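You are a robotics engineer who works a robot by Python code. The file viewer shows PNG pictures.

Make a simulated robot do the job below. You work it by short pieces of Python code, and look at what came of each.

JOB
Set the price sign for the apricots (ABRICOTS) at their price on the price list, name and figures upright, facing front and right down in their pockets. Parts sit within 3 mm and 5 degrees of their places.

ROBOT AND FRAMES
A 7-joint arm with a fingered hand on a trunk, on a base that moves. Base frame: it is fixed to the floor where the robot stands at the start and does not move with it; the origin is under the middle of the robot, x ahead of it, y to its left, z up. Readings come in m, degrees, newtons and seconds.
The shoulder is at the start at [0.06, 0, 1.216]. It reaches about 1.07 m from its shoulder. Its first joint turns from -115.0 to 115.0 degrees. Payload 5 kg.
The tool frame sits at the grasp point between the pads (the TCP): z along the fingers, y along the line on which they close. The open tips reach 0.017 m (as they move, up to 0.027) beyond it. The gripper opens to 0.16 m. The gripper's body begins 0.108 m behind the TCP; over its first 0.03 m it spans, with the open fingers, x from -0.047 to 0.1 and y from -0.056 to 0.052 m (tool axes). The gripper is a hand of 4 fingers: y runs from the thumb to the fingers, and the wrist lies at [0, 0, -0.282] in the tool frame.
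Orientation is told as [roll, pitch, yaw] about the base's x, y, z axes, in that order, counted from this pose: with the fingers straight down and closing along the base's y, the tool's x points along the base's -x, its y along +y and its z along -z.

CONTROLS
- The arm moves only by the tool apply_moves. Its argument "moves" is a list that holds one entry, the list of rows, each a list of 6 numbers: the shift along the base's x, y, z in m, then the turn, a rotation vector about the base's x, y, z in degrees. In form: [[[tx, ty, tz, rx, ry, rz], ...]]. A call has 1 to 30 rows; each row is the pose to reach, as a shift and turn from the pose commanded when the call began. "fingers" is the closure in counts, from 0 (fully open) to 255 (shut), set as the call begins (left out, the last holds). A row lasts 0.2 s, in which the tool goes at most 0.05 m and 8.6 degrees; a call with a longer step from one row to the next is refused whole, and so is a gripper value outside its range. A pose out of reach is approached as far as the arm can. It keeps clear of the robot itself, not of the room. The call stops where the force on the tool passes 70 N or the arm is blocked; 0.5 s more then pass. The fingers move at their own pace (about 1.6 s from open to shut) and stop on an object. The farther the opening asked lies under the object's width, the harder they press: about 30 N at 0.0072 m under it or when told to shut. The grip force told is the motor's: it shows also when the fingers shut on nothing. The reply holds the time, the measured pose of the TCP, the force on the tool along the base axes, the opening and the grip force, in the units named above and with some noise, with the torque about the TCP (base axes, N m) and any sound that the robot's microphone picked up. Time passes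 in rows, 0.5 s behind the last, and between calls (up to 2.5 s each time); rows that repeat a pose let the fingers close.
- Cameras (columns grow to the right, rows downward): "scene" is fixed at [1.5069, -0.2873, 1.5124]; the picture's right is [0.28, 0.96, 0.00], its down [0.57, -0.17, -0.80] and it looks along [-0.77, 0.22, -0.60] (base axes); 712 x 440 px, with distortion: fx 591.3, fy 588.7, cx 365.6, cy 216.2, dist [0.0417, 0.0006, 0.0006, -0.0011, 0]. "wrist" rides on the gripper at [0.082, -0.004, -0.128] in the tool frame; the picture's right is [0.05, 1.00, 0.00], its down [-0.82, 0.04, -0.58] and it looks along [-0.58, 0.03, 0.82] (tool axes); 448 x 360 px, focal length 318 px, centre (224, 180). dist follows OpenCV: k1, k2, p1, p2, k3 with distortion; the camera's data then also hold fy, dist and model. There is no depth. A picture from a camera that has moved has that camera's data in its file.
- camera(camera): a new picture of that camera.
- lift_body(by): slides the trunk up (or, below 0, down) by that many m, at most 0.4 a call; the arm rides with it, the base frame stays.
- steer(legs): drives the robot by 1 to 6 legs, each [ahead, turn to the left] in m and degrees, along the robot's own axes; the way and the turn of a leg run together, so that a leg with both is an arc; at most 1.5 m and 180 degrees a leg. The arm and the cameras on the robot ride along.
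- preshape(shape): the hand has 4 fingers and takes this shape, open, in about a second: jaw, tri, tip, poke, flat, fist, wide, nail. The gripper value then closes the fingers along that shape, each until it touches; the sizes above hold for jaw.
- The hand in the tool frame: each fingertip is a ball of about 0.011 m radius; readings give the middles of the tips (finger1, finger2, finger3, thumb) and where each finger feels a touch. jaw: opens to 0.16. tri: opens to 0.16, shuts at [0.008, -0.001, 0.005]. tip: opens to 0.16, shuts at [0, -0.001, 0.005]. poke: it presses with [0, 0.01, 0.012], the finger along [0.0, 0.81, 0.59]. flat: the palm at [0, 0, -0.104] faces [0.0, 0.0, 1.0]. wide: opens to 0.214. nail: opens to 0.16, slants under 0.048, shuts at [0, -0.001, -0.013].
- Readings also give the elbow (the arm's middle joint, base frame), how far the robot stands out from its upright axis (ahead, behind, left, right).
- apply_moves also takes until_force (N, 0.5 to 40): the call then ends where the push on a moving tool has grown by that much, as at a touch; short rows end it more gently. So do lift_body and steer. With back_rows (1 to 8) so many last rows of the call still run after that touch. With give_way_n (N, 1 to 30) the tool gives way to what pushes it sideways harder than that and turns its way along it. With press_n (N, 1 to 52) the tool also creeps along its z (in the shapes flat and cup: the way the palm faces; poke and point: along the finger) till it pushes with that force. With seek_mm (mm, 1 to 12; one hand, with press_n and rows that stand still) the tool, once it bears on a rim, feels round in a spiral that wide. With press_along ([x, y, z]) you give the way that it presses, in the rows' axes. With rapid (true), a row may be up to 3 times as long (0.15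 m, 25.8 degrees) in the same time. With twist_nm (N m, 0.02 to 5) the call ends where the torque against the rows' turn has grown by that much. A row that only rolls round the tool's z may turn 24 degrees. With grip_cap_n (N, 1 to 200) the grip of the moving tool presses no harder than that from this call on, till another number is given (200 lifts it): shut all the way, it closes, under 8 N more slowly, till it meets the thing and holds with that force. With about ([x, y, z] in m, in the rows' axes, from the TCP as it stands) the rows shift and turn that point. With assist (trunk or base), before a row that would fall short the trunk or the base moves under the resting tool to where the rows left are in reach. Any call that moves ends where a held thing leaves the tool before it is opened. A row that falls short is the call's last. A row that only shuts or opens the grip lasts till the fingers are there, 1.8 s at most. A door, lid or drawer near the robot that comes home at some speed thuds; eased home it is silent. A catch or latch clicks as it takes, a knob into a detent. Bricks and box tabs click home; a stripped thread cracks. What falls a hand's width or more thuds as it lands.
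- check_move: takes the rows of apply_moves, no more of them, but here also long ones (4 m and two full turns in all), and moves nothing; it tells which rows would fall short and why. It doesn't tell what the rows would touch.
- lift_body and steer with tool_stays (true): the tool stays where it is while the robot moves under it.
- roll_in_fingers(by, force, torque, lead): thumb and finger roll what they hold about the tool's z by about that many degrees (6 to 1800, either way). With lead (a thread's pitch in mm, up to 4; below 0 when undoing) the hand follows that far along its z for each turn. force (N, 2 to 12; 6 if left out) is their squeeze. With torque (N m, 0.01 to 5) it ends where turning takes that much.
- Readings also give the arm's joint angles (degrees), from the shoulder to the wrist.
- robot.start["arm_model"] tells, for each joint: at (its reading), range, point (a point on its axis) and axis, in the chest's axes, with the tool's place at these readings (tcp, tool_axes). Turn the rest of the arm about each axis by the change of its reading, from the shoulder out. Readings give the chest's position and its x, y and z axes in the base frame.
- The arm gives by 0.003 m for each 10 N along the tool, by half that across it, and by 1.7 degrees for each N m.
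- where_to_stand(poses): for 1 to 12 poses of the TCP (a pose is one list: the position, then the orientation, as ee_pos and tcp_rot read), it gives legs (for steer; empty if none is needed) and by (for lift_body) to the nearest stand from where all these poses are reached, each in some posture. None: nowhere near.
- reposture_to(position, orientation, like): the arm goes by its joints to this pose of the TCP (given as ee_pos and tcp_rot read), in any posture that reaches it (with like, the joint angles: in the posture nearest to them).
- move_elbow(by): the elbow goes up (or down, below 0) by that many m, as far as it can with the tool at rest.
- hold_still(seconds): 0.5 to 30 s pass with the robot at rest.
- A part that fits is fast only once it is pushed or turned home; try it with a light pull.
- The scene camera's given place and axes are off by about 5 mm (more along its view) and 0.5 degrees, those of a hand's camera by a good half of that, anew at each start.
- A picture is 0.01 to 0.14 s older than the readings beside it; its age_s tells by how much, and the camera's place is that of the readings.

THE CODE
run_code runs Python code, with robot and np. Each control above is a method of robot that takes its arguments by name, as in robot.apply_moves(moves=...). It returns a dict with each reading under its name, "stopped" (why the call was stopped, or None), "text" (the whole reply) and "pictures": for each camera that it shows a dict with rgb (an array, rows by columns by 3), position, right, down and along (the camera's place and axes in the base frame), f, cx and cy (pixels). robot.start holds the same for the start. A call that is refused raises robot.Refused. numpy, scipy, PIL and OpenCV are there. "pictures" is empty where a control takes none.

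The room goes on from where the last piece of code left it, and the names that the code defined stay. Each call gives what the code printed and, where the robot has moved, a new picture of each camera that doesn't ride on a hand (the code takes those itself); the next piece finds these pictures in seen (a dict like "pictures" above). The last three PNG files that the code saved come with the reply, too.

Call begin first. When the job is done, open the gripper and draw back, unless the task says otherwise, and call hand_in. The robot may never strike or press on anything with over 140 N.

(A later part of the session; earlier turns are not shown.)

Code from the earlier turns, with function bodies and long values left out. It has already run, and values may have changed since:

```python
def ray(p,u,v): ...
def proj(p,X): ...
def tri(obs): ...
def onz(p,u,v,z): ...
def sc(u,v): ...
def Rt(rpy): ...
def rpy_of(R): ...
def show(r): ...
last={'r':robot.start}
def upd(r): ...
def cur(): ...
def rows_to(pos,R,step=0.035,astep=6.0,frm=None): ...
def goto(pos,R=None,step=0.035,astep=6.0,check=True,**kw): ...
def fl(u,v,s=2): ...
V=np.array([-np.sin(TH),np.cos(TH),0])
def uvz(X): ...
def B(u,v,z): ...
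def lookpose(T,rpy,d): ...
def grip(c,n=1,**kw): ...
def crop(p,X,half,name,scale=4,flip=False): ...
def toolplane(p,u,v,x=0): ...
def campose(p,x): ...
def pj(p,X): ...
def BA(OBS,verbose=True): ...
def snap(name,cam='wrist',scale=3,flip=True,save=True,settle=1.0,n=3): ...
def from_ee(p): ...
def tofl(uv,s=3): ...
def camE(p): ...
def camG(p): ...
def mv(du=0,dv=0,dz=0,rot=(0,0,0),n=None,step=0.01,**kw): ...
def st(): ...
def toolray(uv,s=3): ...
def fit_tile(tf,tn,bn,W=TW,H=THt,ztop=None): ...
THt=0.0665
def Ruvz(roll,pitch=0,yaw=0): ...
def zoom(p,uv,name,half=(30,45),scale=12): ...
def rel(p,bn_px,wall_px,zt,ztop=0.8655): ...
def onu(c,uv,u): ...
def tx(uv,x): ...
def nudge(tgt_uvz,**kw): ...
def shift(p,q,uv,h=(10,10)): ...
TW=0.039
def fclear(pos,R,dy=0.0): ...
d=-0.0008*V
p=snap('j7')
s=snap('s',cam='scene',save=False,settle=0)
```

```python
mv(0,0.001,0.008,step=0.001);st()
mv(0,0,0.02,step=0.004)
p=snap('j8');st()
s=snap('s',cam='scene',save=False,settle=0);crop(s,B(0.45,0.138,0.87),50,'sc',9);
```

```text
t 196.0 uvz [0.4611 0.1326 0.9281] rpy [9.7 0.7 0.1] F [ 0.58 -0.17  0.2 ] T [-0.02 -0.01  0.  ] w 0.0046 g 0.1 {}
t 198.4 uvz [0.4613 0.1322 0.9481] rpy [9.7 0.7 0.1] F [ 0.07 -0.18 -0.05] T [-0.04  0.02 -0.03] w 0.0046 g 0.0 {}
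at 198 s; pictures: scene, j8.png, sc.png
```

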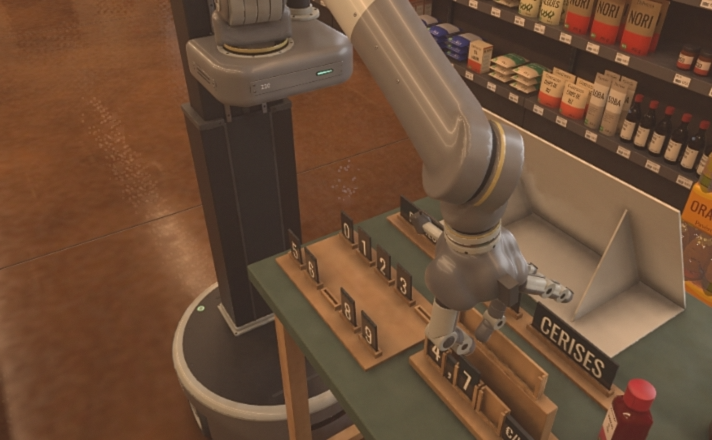

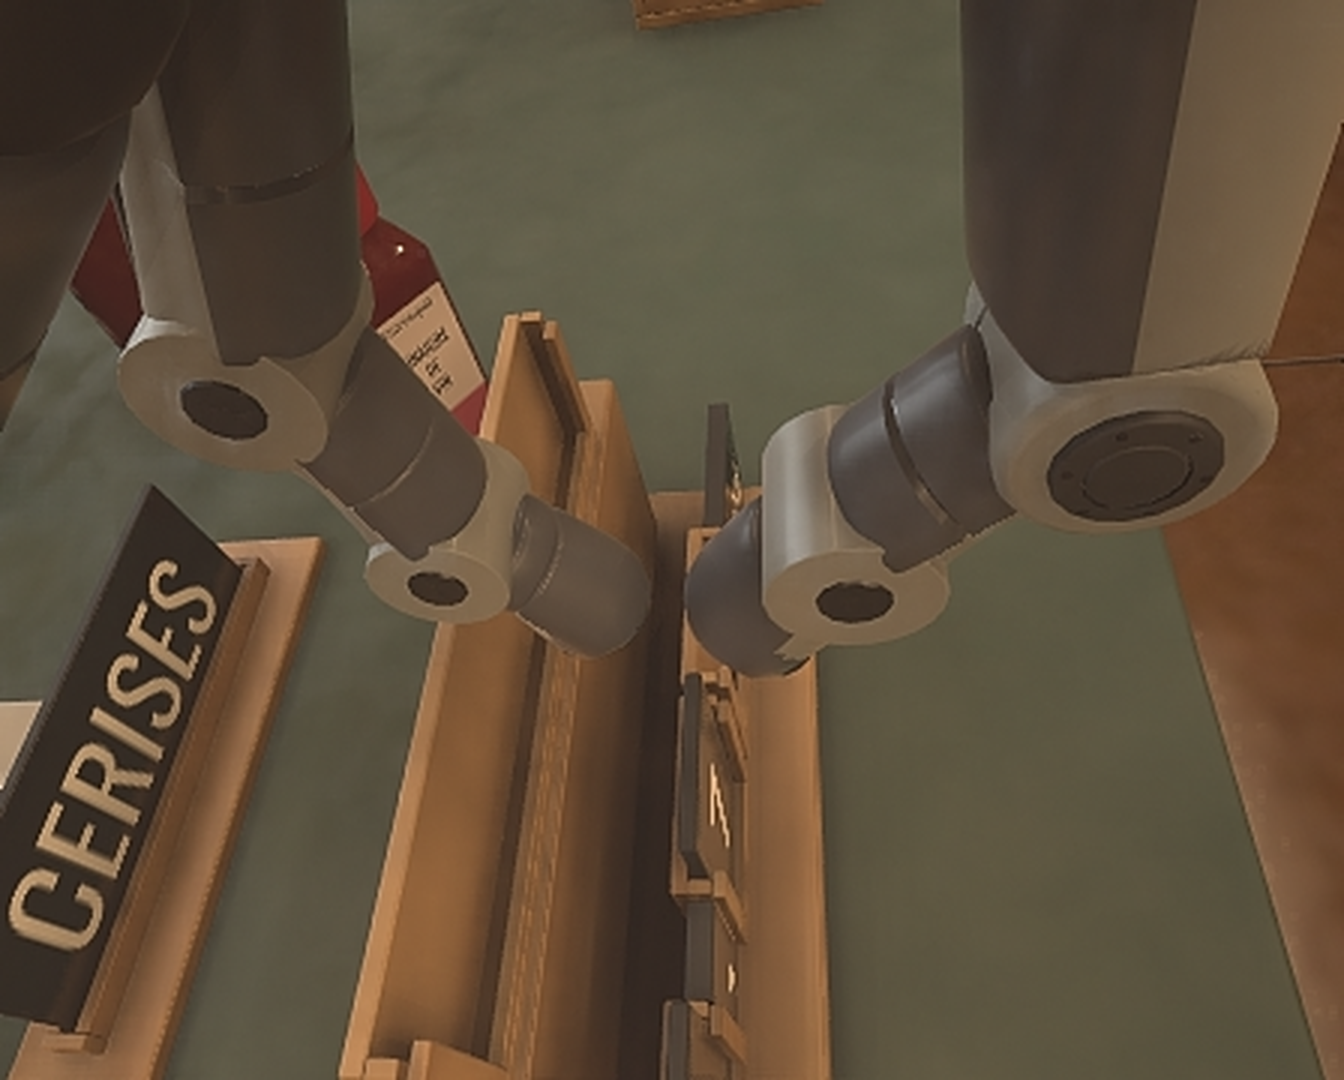

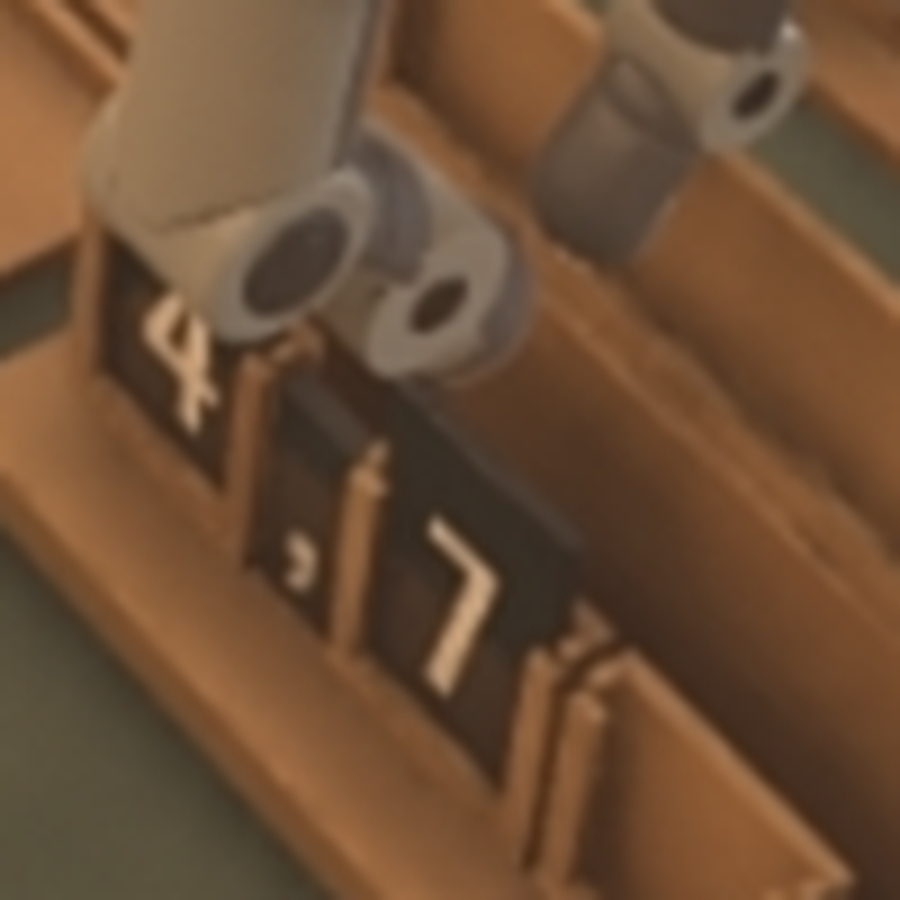

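```python
r=goto(B(0.40,0.10,0.98),Ruvz(5),step=0.015,astep=2)
r=grip(215,1)
r=goto(B(0.059,0.074,0.94),Ruvz(5),step=0.02);upd(robot.hold_still(seconds=0.5))
r=goto(B(0.059,0.074,0.893),Ruvz(5),step=0.006,until_force=3)
p=snap('k0');show(last['r']);st()
```

```text
{'clock': 208.6, 'stopped': None, 'ee_pos': [0.6814, -0.1771, 0.8942], 'tcp_rot': [5.1, -0.1, 16.4], 'force': [0.1, -0.9, -0.4], 'ft_torque': [0.05, 0.01, -0.01], 'width': 0.0255, 'gripper_force': 0.0, 'joint angles': [30.4, 25.4, 10.9, 141.4, -4.5, 17.7, -115.2]}
t 208.6 uvz [0.0617 0.0765 0.8942] rpy [ 5.1 -0.1 -0.1] F [0.3  0.23 0.12] T [ 0.05 -0.   -0.01] w 0.0255 g 0.0 {}
at 209 s; pictures: scene, k0.png
```

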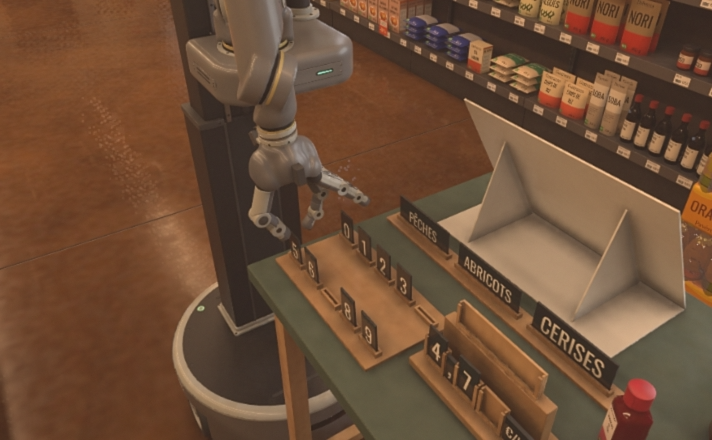

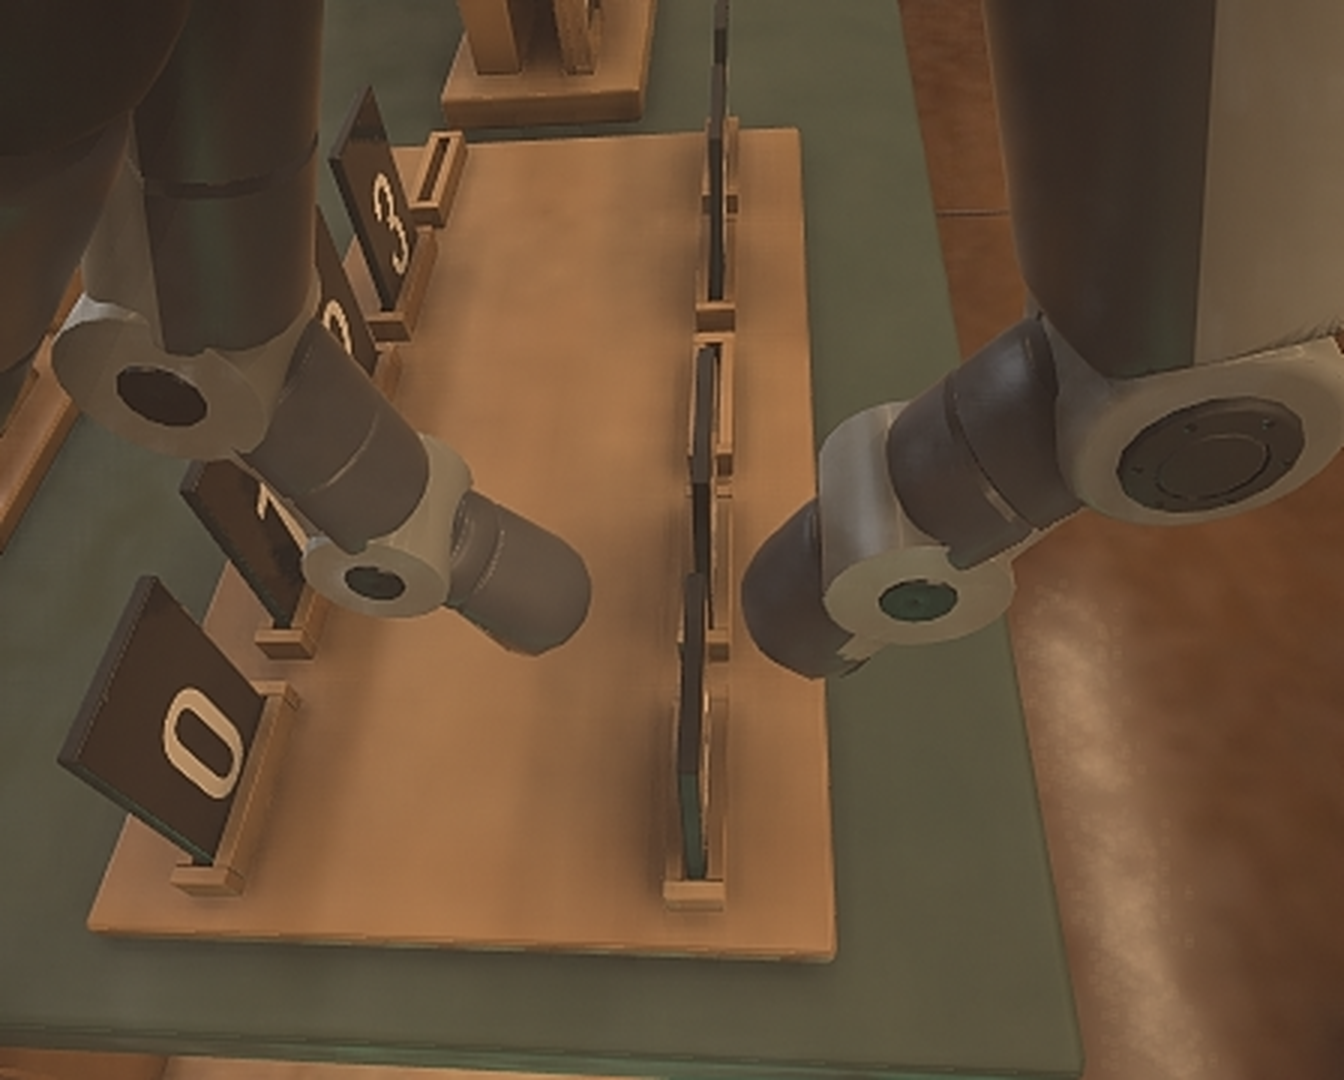

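```python
c=camE(p)
a=uvz(onz(c,*fl(696,574,3),0.873));b=uvz(onz(c,*fl(688,770,3),0.873));print(a,b)
m=(a+b)/2
nudge([m[0],m[1],0.884],step=0.003);upd(robot.hold_still(seconds=0.8));st()
nudge([m[0],m[1],0.8742],step=0.002,until_force=2)
p=snap('k1');show(last['r']);st()
```

```text
[0.0785 0.0738 0.873 ] [0.0396 0.0737 0.873 ]
t 210.6 uvz [0.058  0.0736 0.8855] rpy [ 5.1 -0.1 -0.1] F [-0.13 -0.19 -0.19] T [ 0.04  0.01 -0.01] w 0.0255 g 0.1 {}
{'clock': 213.2, 'stopped': None, 'ee_pos': [0.6799, -0.1802, 0.8733], 'tcp_rot': [5.1, -0.1, 16.4], 'force': [-0.2, -0.3, -0.5], 'ft_torque': [0.03, 0.0, -0.01], 'width': 0.0255, 'gripper_force': 0.0, 'joint angles': [30.0, 29.3, 9.9, 141.0, -4.4, 13.7, -114.0]}
t 213.2 uvz [0.0594 0.074  0.8733] rpy [ 5.1 -0.1 -0.1] F [-0.26  0.07  0.14] T [ 0.03 -0.01 -0.01] w 0.0255 g 0.0 {}
at 213 s; pictures: scene, k1.png
```

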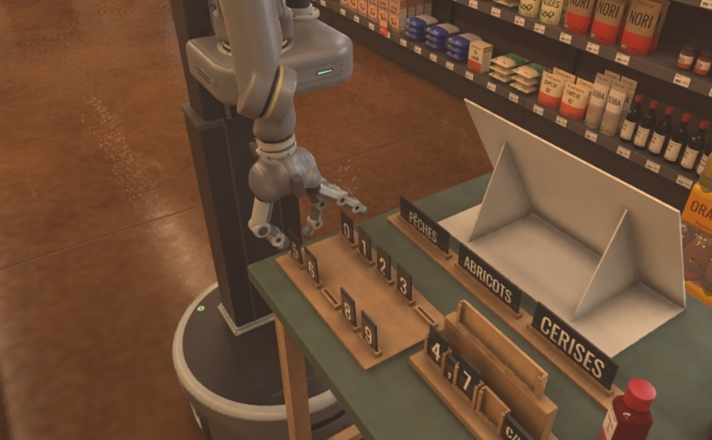

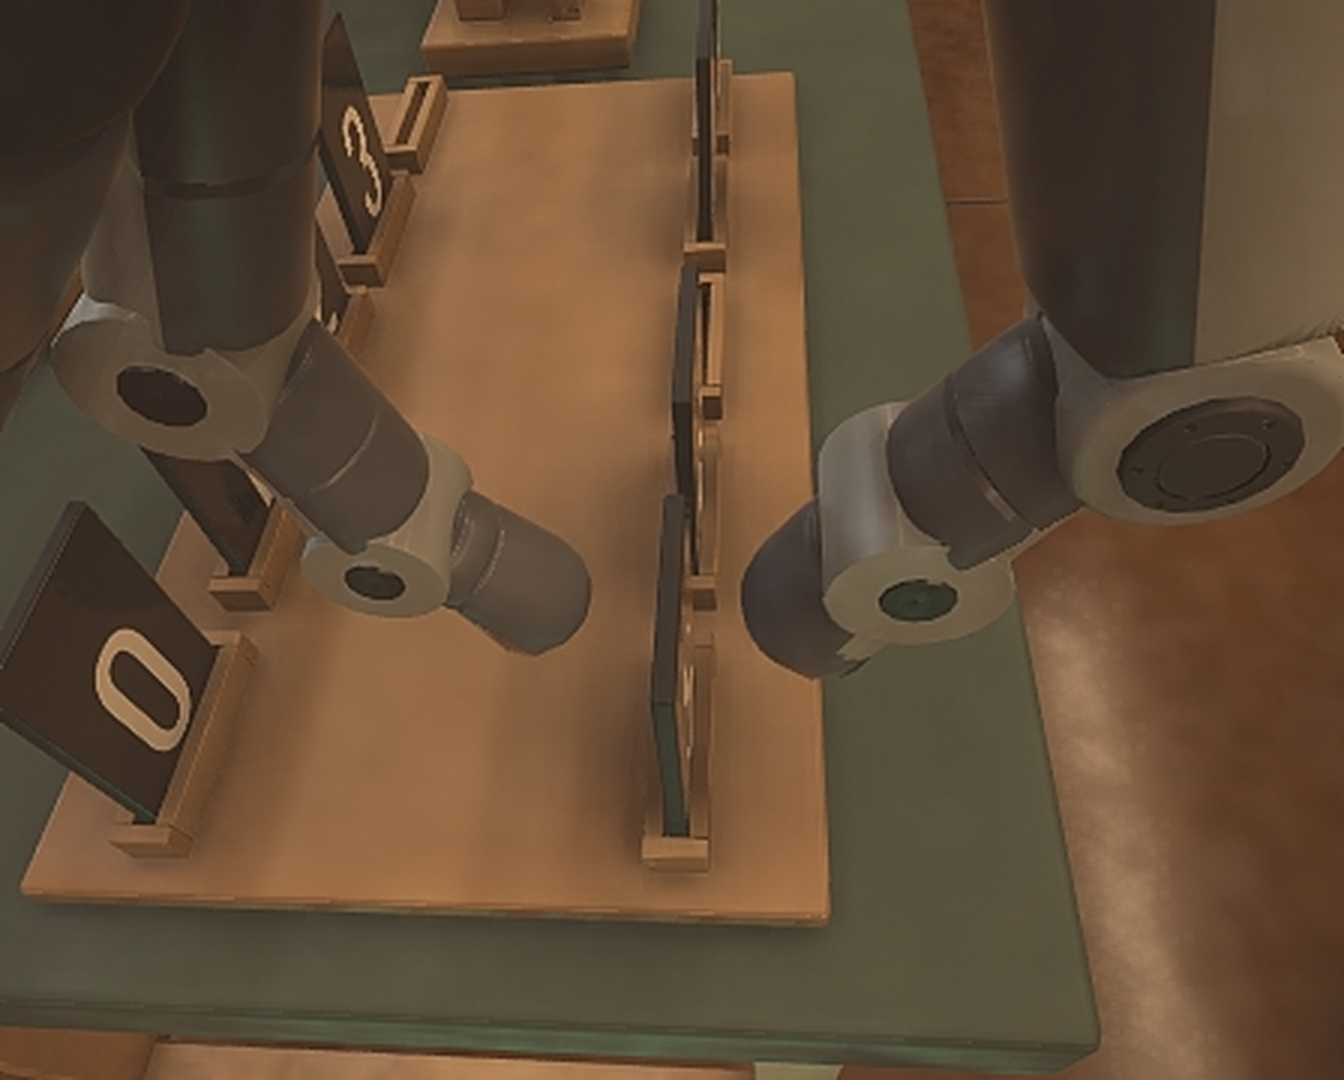

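```python
r=grip(238,3,grip_cap_n=6);st()
r=grip(255,5,grip_cap_n=6);st()
r=grip(255,3,grip_cap_n=10);upd(robot.hold_still(seconds=0.6));st();print(last['r']['fingertips'])
mv(0,0,0.015,step=0.003);st()
mv(0.01,0,0.078,step=0.012)
p=snap('k2');st();zz=zoom(p,(667,670),'z',half=(30,65),scale=8)
```

```text
t 214.9 uvz [0.0594 0.074  0.8733] rpy [ 5.1 -0.1 -0.1] F [ 0.07 -0.02 -0.02] T [-0.03 -0.02  0.01] w 0.0093 g 0.0 {}
t 216.6 uvz [0.0594 0.074  0.8732] rpy [ 5.1 -0.1 -0.1] F [0.07 0.03 0.09] T [0.02 0.04 0.  ] w 0.0001 g 6.1 {'touch': [None, [-0.0006, 0.0031, 0.0058], None, [-0.0003, -0.0013, 0.0049]]}
t 218.0 uvz [0.0594 0.074  0.8732] rpy [ 5.1 -0.1 -0.1] F [-0.19  0.17 -0.32] T [-0.02 -0.04 -0.03] w 0.0001 g 10.2 {'touch': [None, [-0.0006, 0.0029, 0.0061], None, [-0.0001, -0.0012, 0.0052]]}
[[0.03, 0.0995, 0.003], [0.0006, 0.01, 0.0058], [-0.0307, 0.0979, 0.0039], [0.0007, -0.0111, 0.0046]]
t 219.5 uvz [0.0574 0.0737 0.8874] rpy [ 5.1 -0.1 -0.1] F [-0.39  0.43 -0.2 ] T [-0.02 -0.03  0.01] w 0.0001 g 9.9 {'touch': [None, [0.0007, 0.0027, 0.0058], None, [0.0001, -0.0009, 0.0056]]}
t 222.4 uvz [0.0687 0.0726 0.9667] rpy [ 5.1 -0.1 -0.1] F [ 0.34 -0.11 -0.11] T [-0.01 -0.03  0.02] w 0.0001 g 10.2 {'touch': [None, [-0.0005, 0.0033, 0.0059], None, [0.0, -0.0012, 0.0063]]}
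at 222 s; pictures: scene, k2.png, z.png
```

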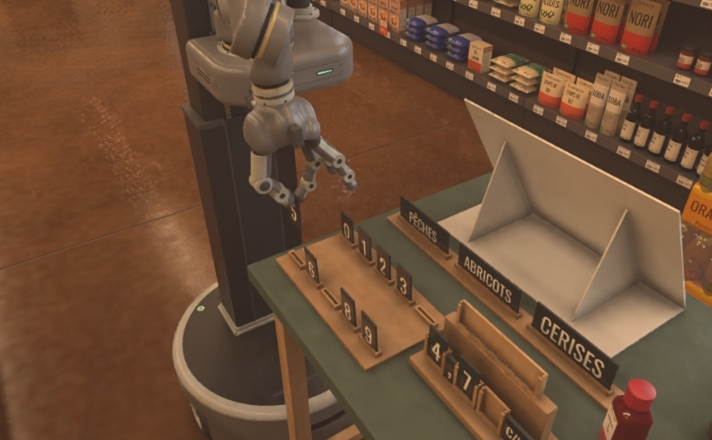

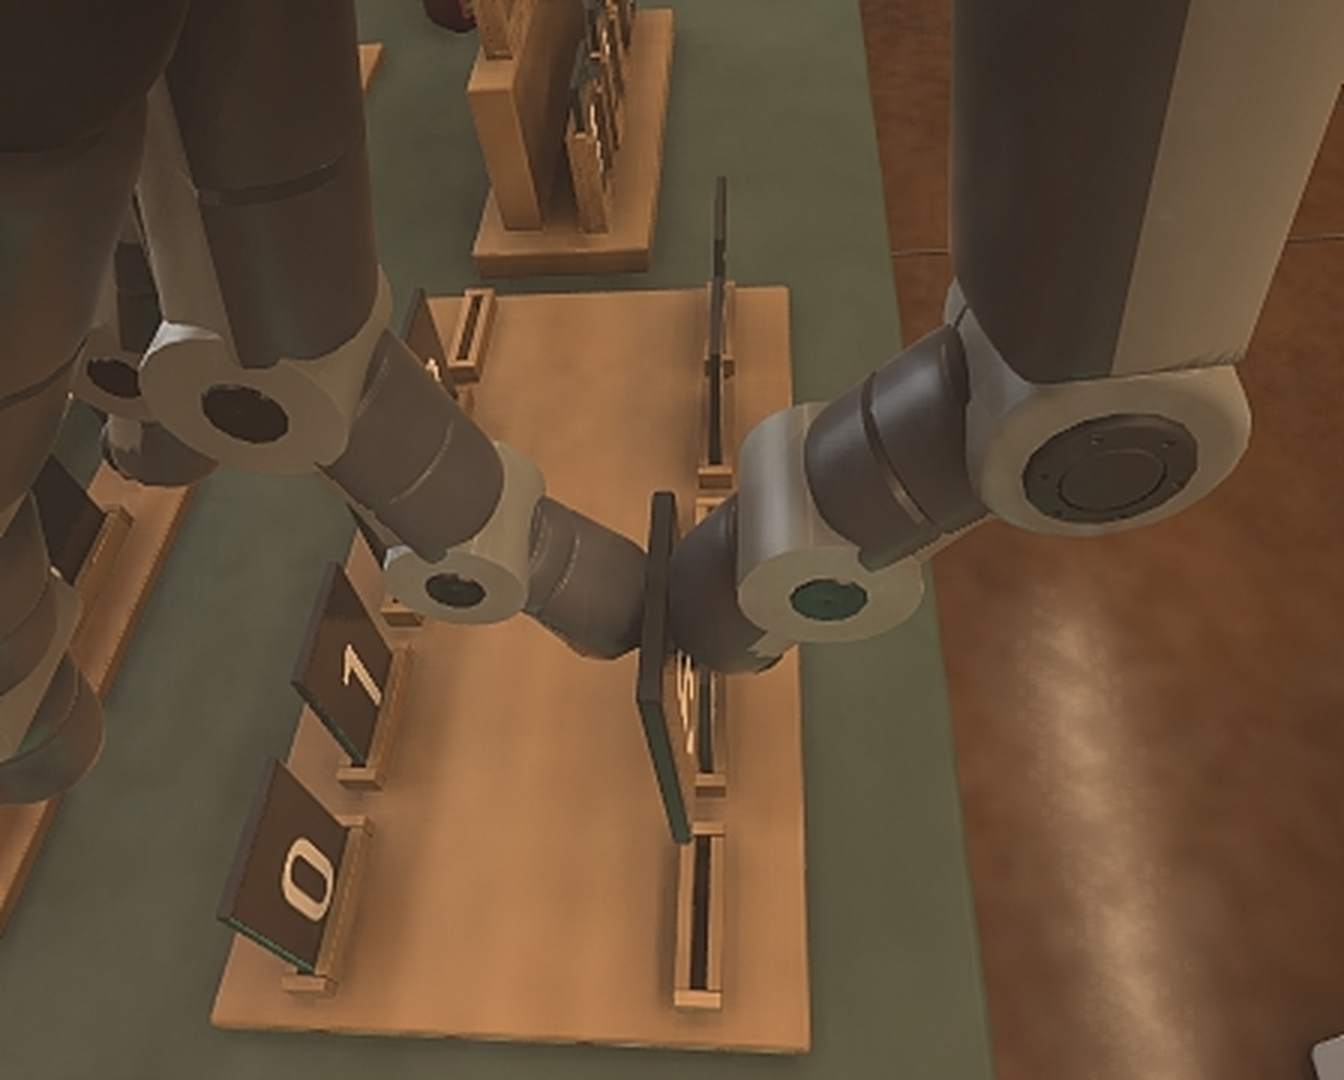

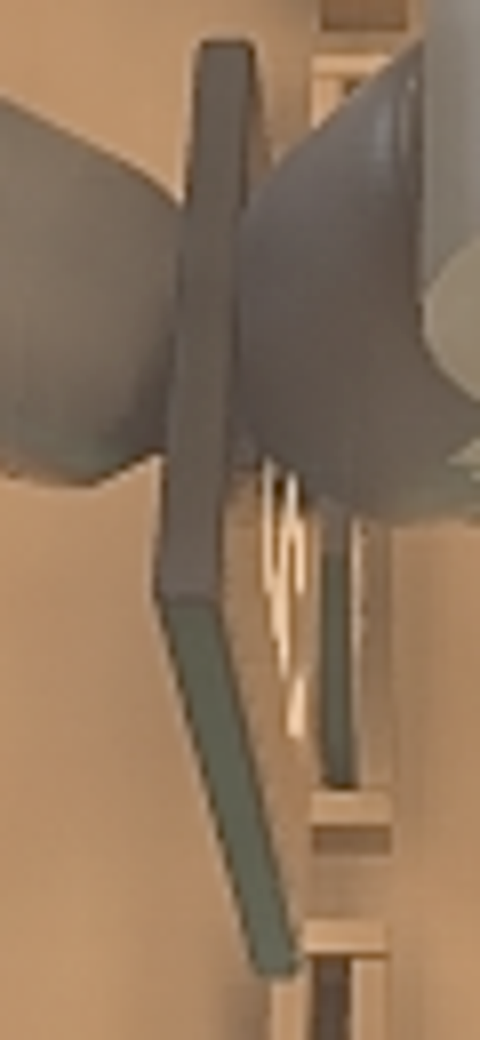

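```python
x,P=fit_tile(zz(226,41),zz(190,597),zz(276,976),W=TW,H=THt,ztop=0.000)
bt=(P[2]+P[3])/2;print(bt)
R=Ruvz(8.5,0.3)
tgt=B(0.509,0.1374,0.878)-R@bt;print(uvz(tgt))
r=goto(B(0.33,0.11,0.975),R,step=0.018,astep=2)
r=goto(np.r_[tgt[:2],0.972],R,step=0.012)
upd(robot.hold_still(seconds=0.8));show(last['r']);st()
r=goto(tgt,R,step=0.003,until_force=2)
p=snap('l0');st();zz=zoom(p,(684,820),'z')
```

```text
tile top centre [ 0.0007  0.0014 -0.001 ] rot [ 4.5581 -0.2474 -0.3468] res [ 0.  -0.6  0.   0.3 -0.   0.2 -1.  -0.2]
[ 0.0004 -0.0039  0.0653]
[0.5098 0.1316 0.9431]
{'clock': 230.2, 'stopped': None, 'ee_pos': [1.0958, -0.0006, 0.9702], 'tcp_rot': [8.7, 0.5, 16.7], 'force': [-0.1, 0.4, -0.4], 'ft_torque': [-0.01, 0.02, 0.0], 'width': 0.0001, 'gripper_force': 9.9, 'joint angles': [8.5, 69.7, 9.2, 35.6, -27.1, 91.2, -122.7]}
t 230.2 uvz [0.5091 0.1281 0.9702] rpy [8.7 0.5 0.2] F [-0.43  0.09 -0.02] T [-0.    0.02  0.  ] w 0.0001 g 9.9 {'touch': [None, [0.0005, 0.0028, 0.0058], None, [-0.0001, -0.0013, 0.005]]}
t 233.5 uvz [0.5103 0.1358 0.9425] rpy [ 8.6  0.5 -0.2] F [ 0.05 -0.01 -0.22] T [-0.01  0.   -0.01] w 0.0001 g 10.6 {'touch': [None, [-0.0006, 0.0025, 0.0063], None, [-0.0007, -0.0015, 0.0049]]}
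at 234 s; pictures: scene, l0.png, z.png
```

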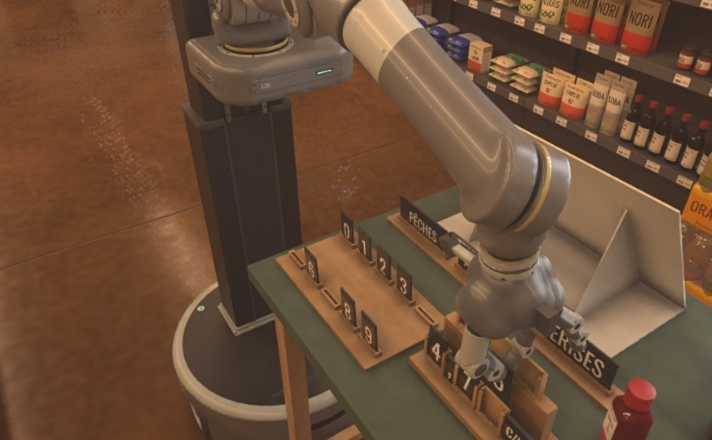

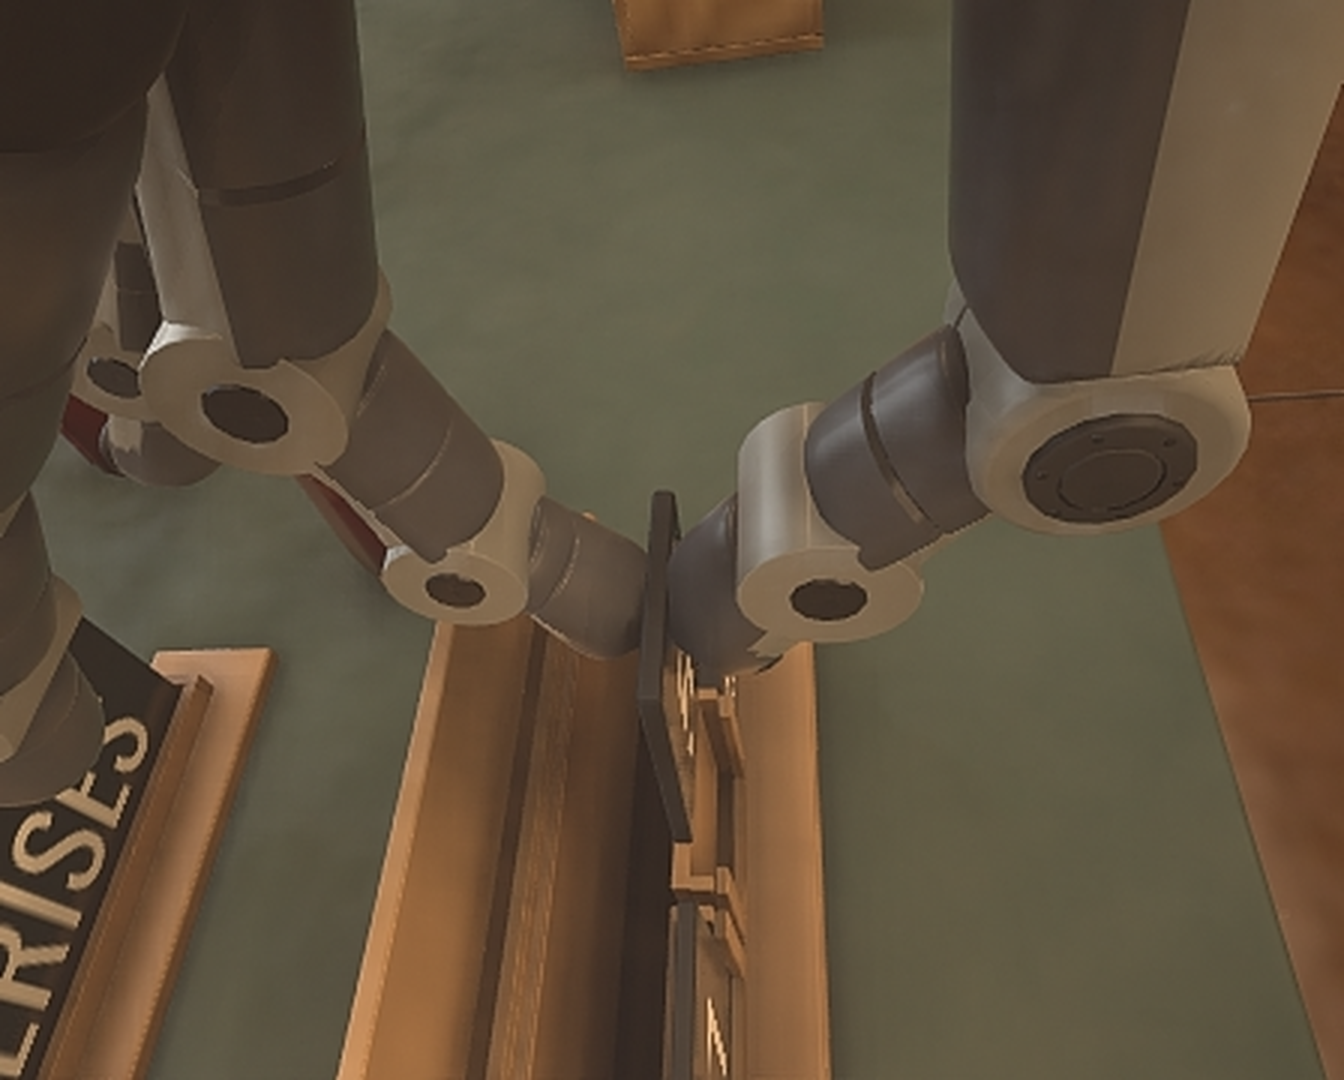

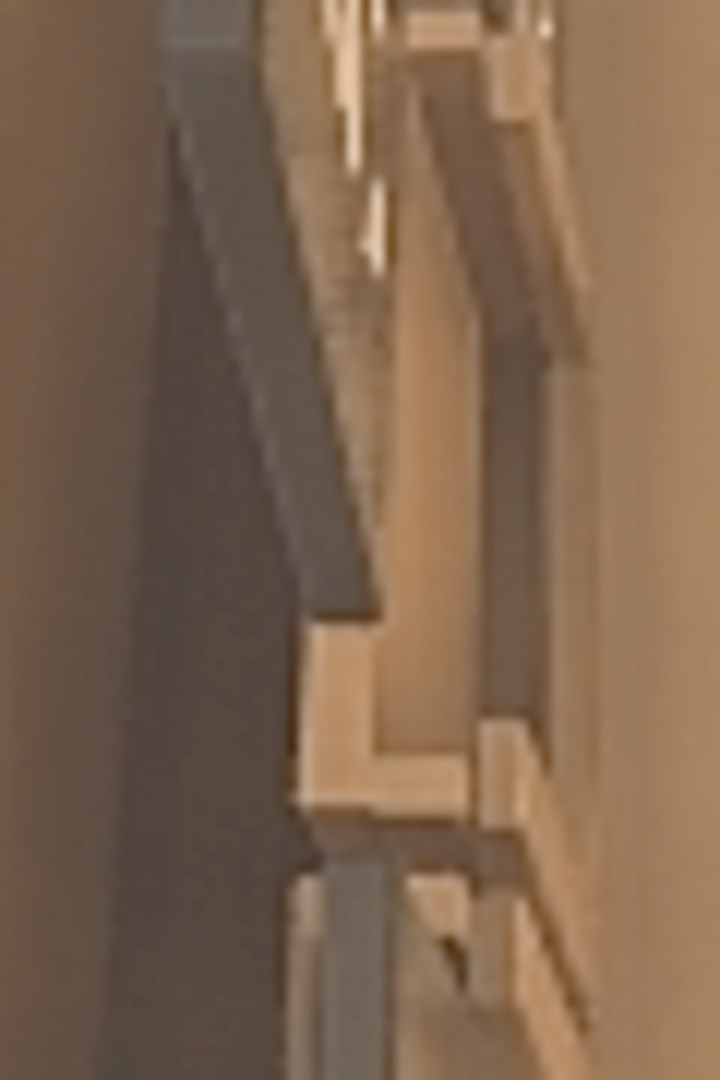

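```python
Xb,Xw=rel(p,zz(347,618),zz(423,754),P[2][2])
d=Xb-Xw
mv(-(d[0]-0.0015)*0.6,-d[1]*0.6,-0.005,n=8,until_force=1.5)
p=snap('l1',save=False);st();zz=zoom(p,(684,820),'z')
```

```text
foot corner [0.4901 0.1414 0.8774] wall inner edge centre [0.4866 0.1389 0.8655] diff mm [ 3.5  2.5 11.9]
t 236.5 uvz [0.5096 0.132  0.9394] rpy [ 8.6  0.5 -0.2] F [ 0.05 -0.02 -0.36] T [-0.01 -0.02 -0.04] w 0.0001 g 10.7 {'touch': [None, [-0.0005, 0.0026, 0.0059], None, [-0.0008, -0.001, 0.0047]]}
at 236 s; pictures: scene, z.png
```

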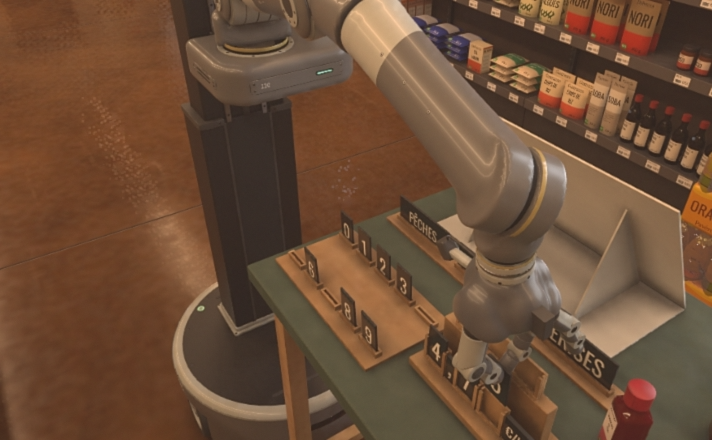

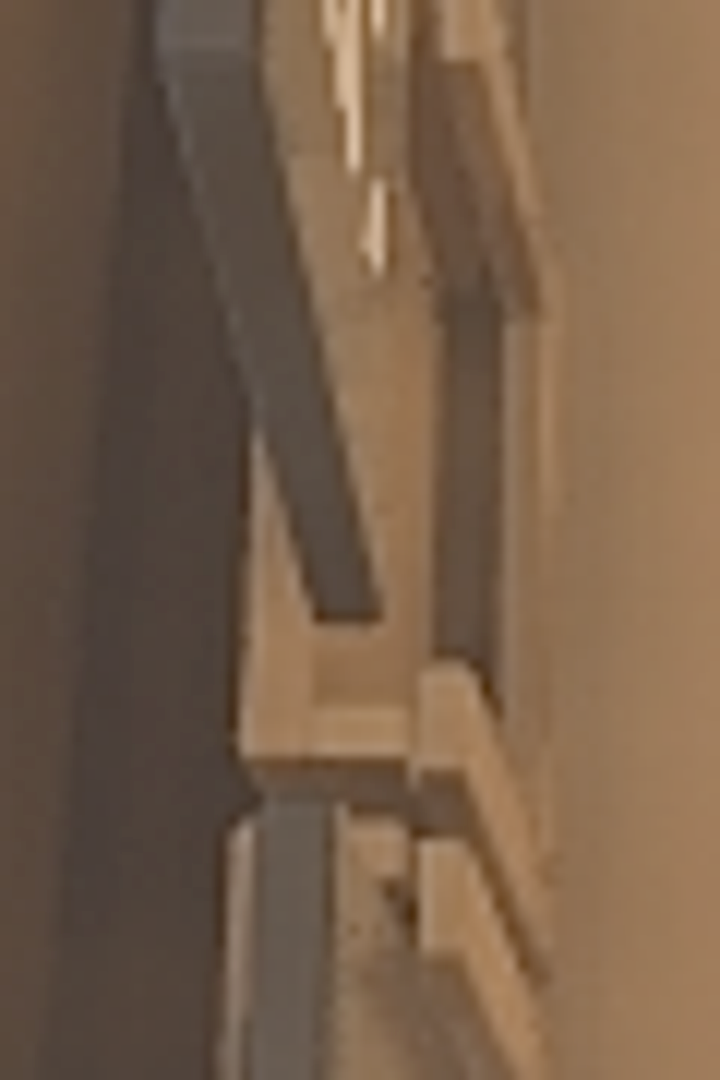

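```python
Xb,Xw=rel(p,zz(348,619),zz(364,705),P[2][2])
d=Xb-Xw
mv(-(d[0]-0.0015)*0.5,-d[1]*0.5,-(d[2]-0.003),n=8,until_force=1.5)
p=snap('l2',save=False);st();zz=zoom(p,(684,820),'z')
```

```text
foot corner [0.4894 0.1376 0.8743] wall inner edge centre [0.4876 0.1379 0.8655] diff mm [ 1.8 -0.3  8.8]
t 239.3 uvz [0.509  0.1324 0.9341] rpy [ 8.6  0.5 -0.2] F [-0.08 -0.01 -0.19] T [-0.    0.03  0.  ] w 0.0001 g 10.3 {'touch': [None, [0.0003, 0.0026, 0.0062], None, [-0.0001, -0.0013, 0.0046]]}
at 239 s; pictures: scene, z.png
```

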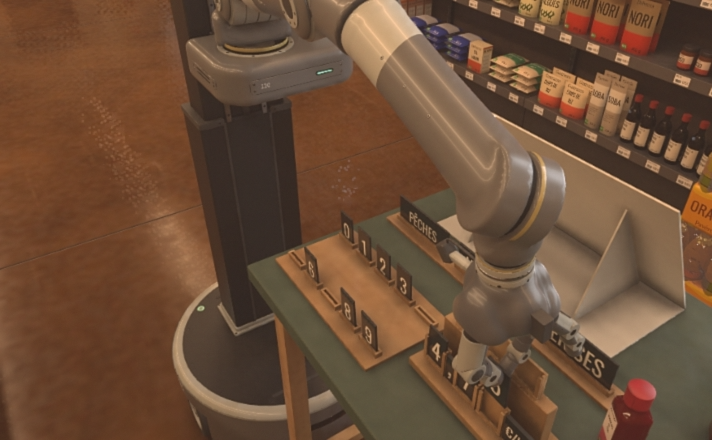

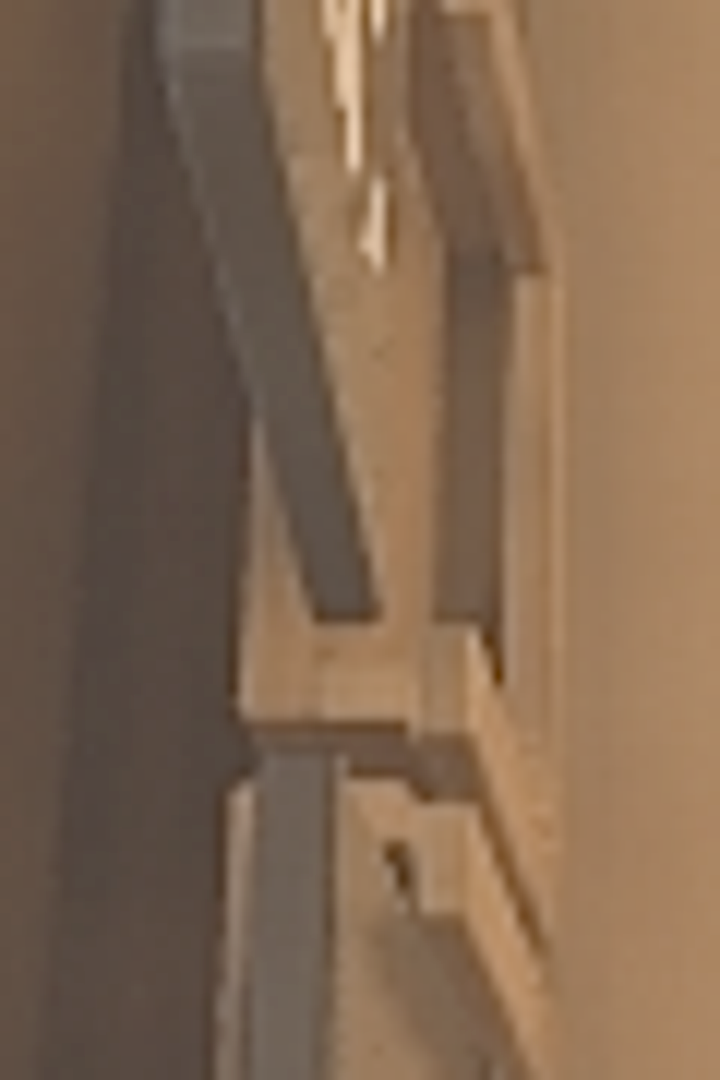

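```python
Xb,Xw=rel(p,zz(348,619),zz(368,661),P[2][2])
mv(0.0001,-0.0003,-0.006,step=0.0005,until_force=1.3);st()
p=snap('l3',save=False);st();zz=zoom(p,(684,820),'z')
s=snap('s',cam='scene',save=False,settle=0);crop(s,p['ee']-[0,0,0.04],45,'sc',10);
```

```text
foot corner [0.4887 0.138  0.869 ] wall inner edge centre [0.4877 0.1374 0.8655] diff mm [1.1 0.6 3.5]
t 242.4 uvz [0.5109 0.1319 0.9274] rpy [ 8.6  0.5 -0.2] F [ 0.01  0.73 -0.4 ] T [-0.01 -0.02  0.  ] w 0.0001 g 10.5 {'touch': [None, [0.0004, 0.0028, 0.0062], None, [-0.0004, -0.0015, 0.0047]]}
t 243.4 uvz [0.5106 0.1322 0.9275] rpy [ 8.6  0.5 -0.2] F [-0.06 -0.53 -0.29] T [ 0.    0.01 -0.01] w 0.0001 g 9.9 {'touch': [None, [-0.0007, 0.0034, 0.006], None, [0.0007, -0.0011, 0.0048]]}
at 243 s; pictures: scene, z.png, sc.png
```

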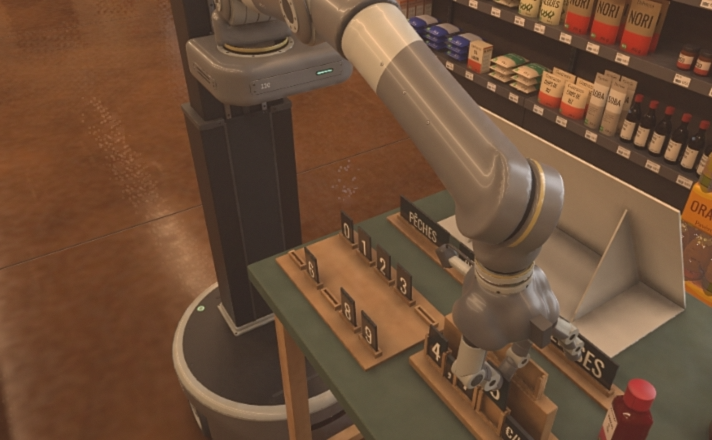

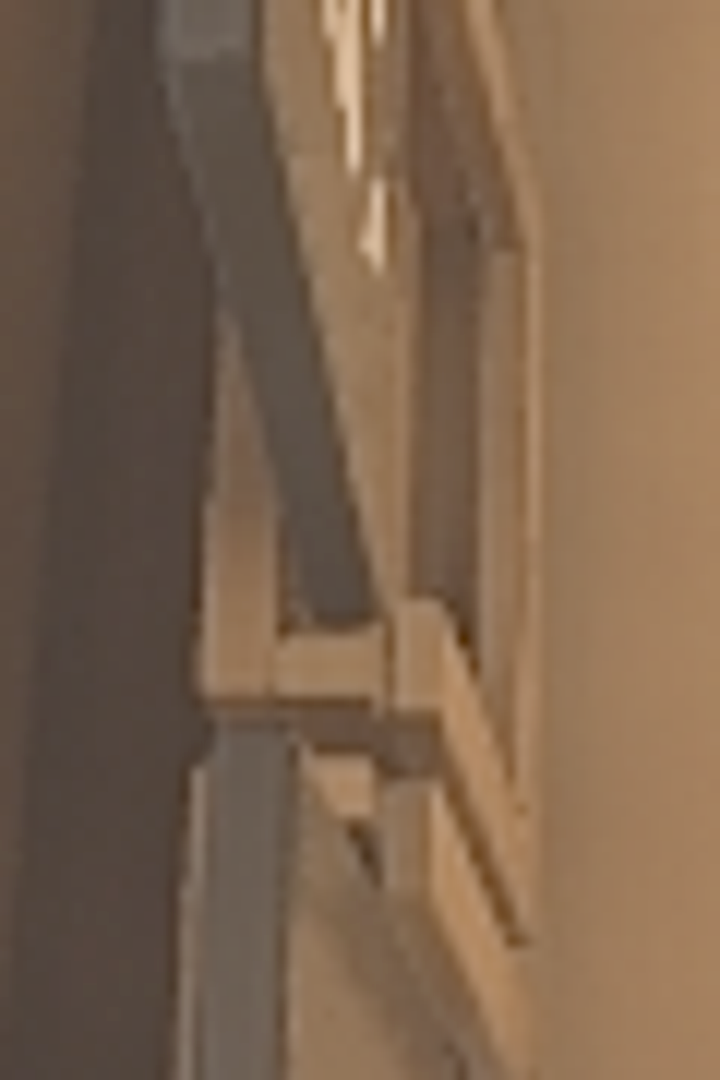

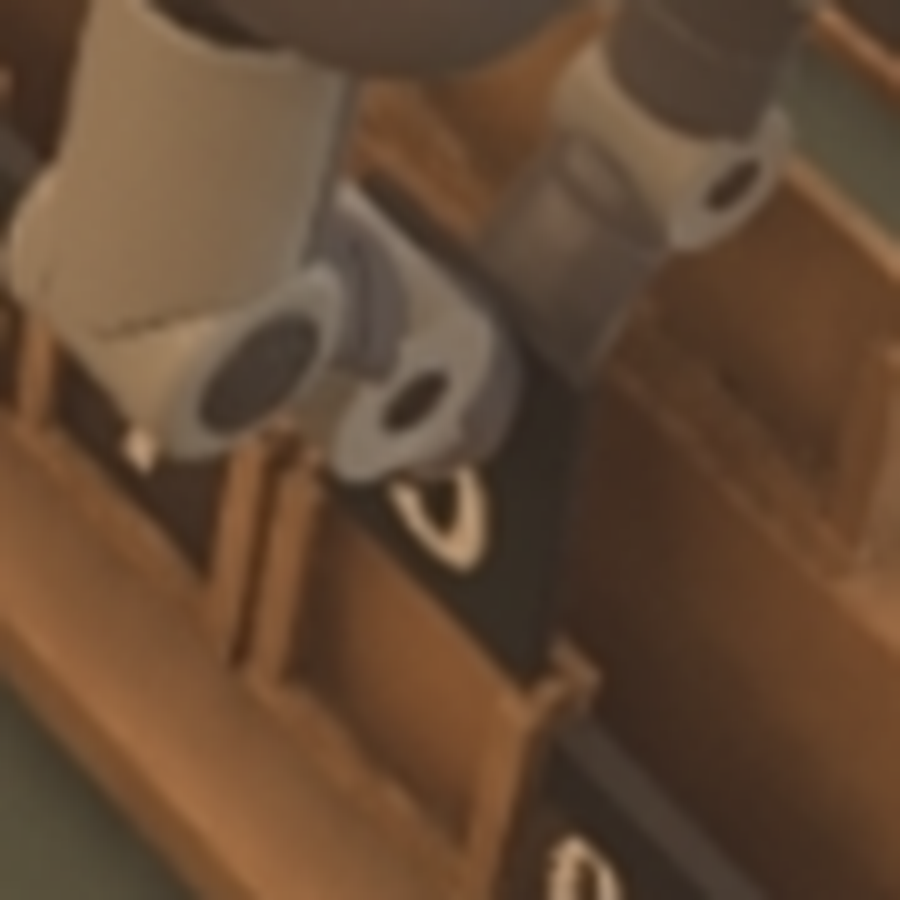

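```python
mv(-0.0004,0,-0.0045,step=0.0005,until_force=1.3);st()
if not last['r']['stopped']:
    mv(0,-0.0002,-0.004,rot=(0.7,0,0),step=0.0005,until_force=1.3);st()
p=snap('l4',save=False);st();zz=zoom(p,(684,820),'z')
s=snap('s',cam='scene',save=False,settle=0);crop(s,p['ee']-[0,0,0.04],45,'sc',10);
print(fclear(p['ee'],p['R']),fclear(p['ee'],p['R'],0.0035))
```

```text
t 245.8 uvz [0.5081 0.1318 0.9206] rpy [ 8.6  0.5 -0.2] F [-0.31  0.72 -0.1 ] T [0.   0.01 0.02] w 0.0001 g 10.1 {'touch': [None, [0.0009, 0.0028, 0.0062], None, [-0.0003, -0.0004, 0.0056]]}
t 247.7 uvz [0.5099 0.1317 0.919 ] rpy [ 8.9  0.1 -0. ] F [-0.59 -0.24  0.1 ] T [ 0.05 -0.02  0.02] w 0.0001 g 9.9 {'touch': [None, [0.0006, 0.0026, 0.0065], None, [-0.0005, -0.0006, 0.0051]]}
t 248.7 uvz [0.5097 0.1318 0.9172] rpy [ 8.9  0.1 -0. ] F [-0.01 -0.02 -0.19] T [ 0.03  0.02 -0.01] w 0.0001 g 10.4 {'touch': [None, [0.0, 0.0027, 0.0068], None, [-0.0001, -0.0018, 0.0055]]}
0.0016093419507919576 -0.0015338025749860422
at 249 s; pictures: scene, z.png, sc.png
```

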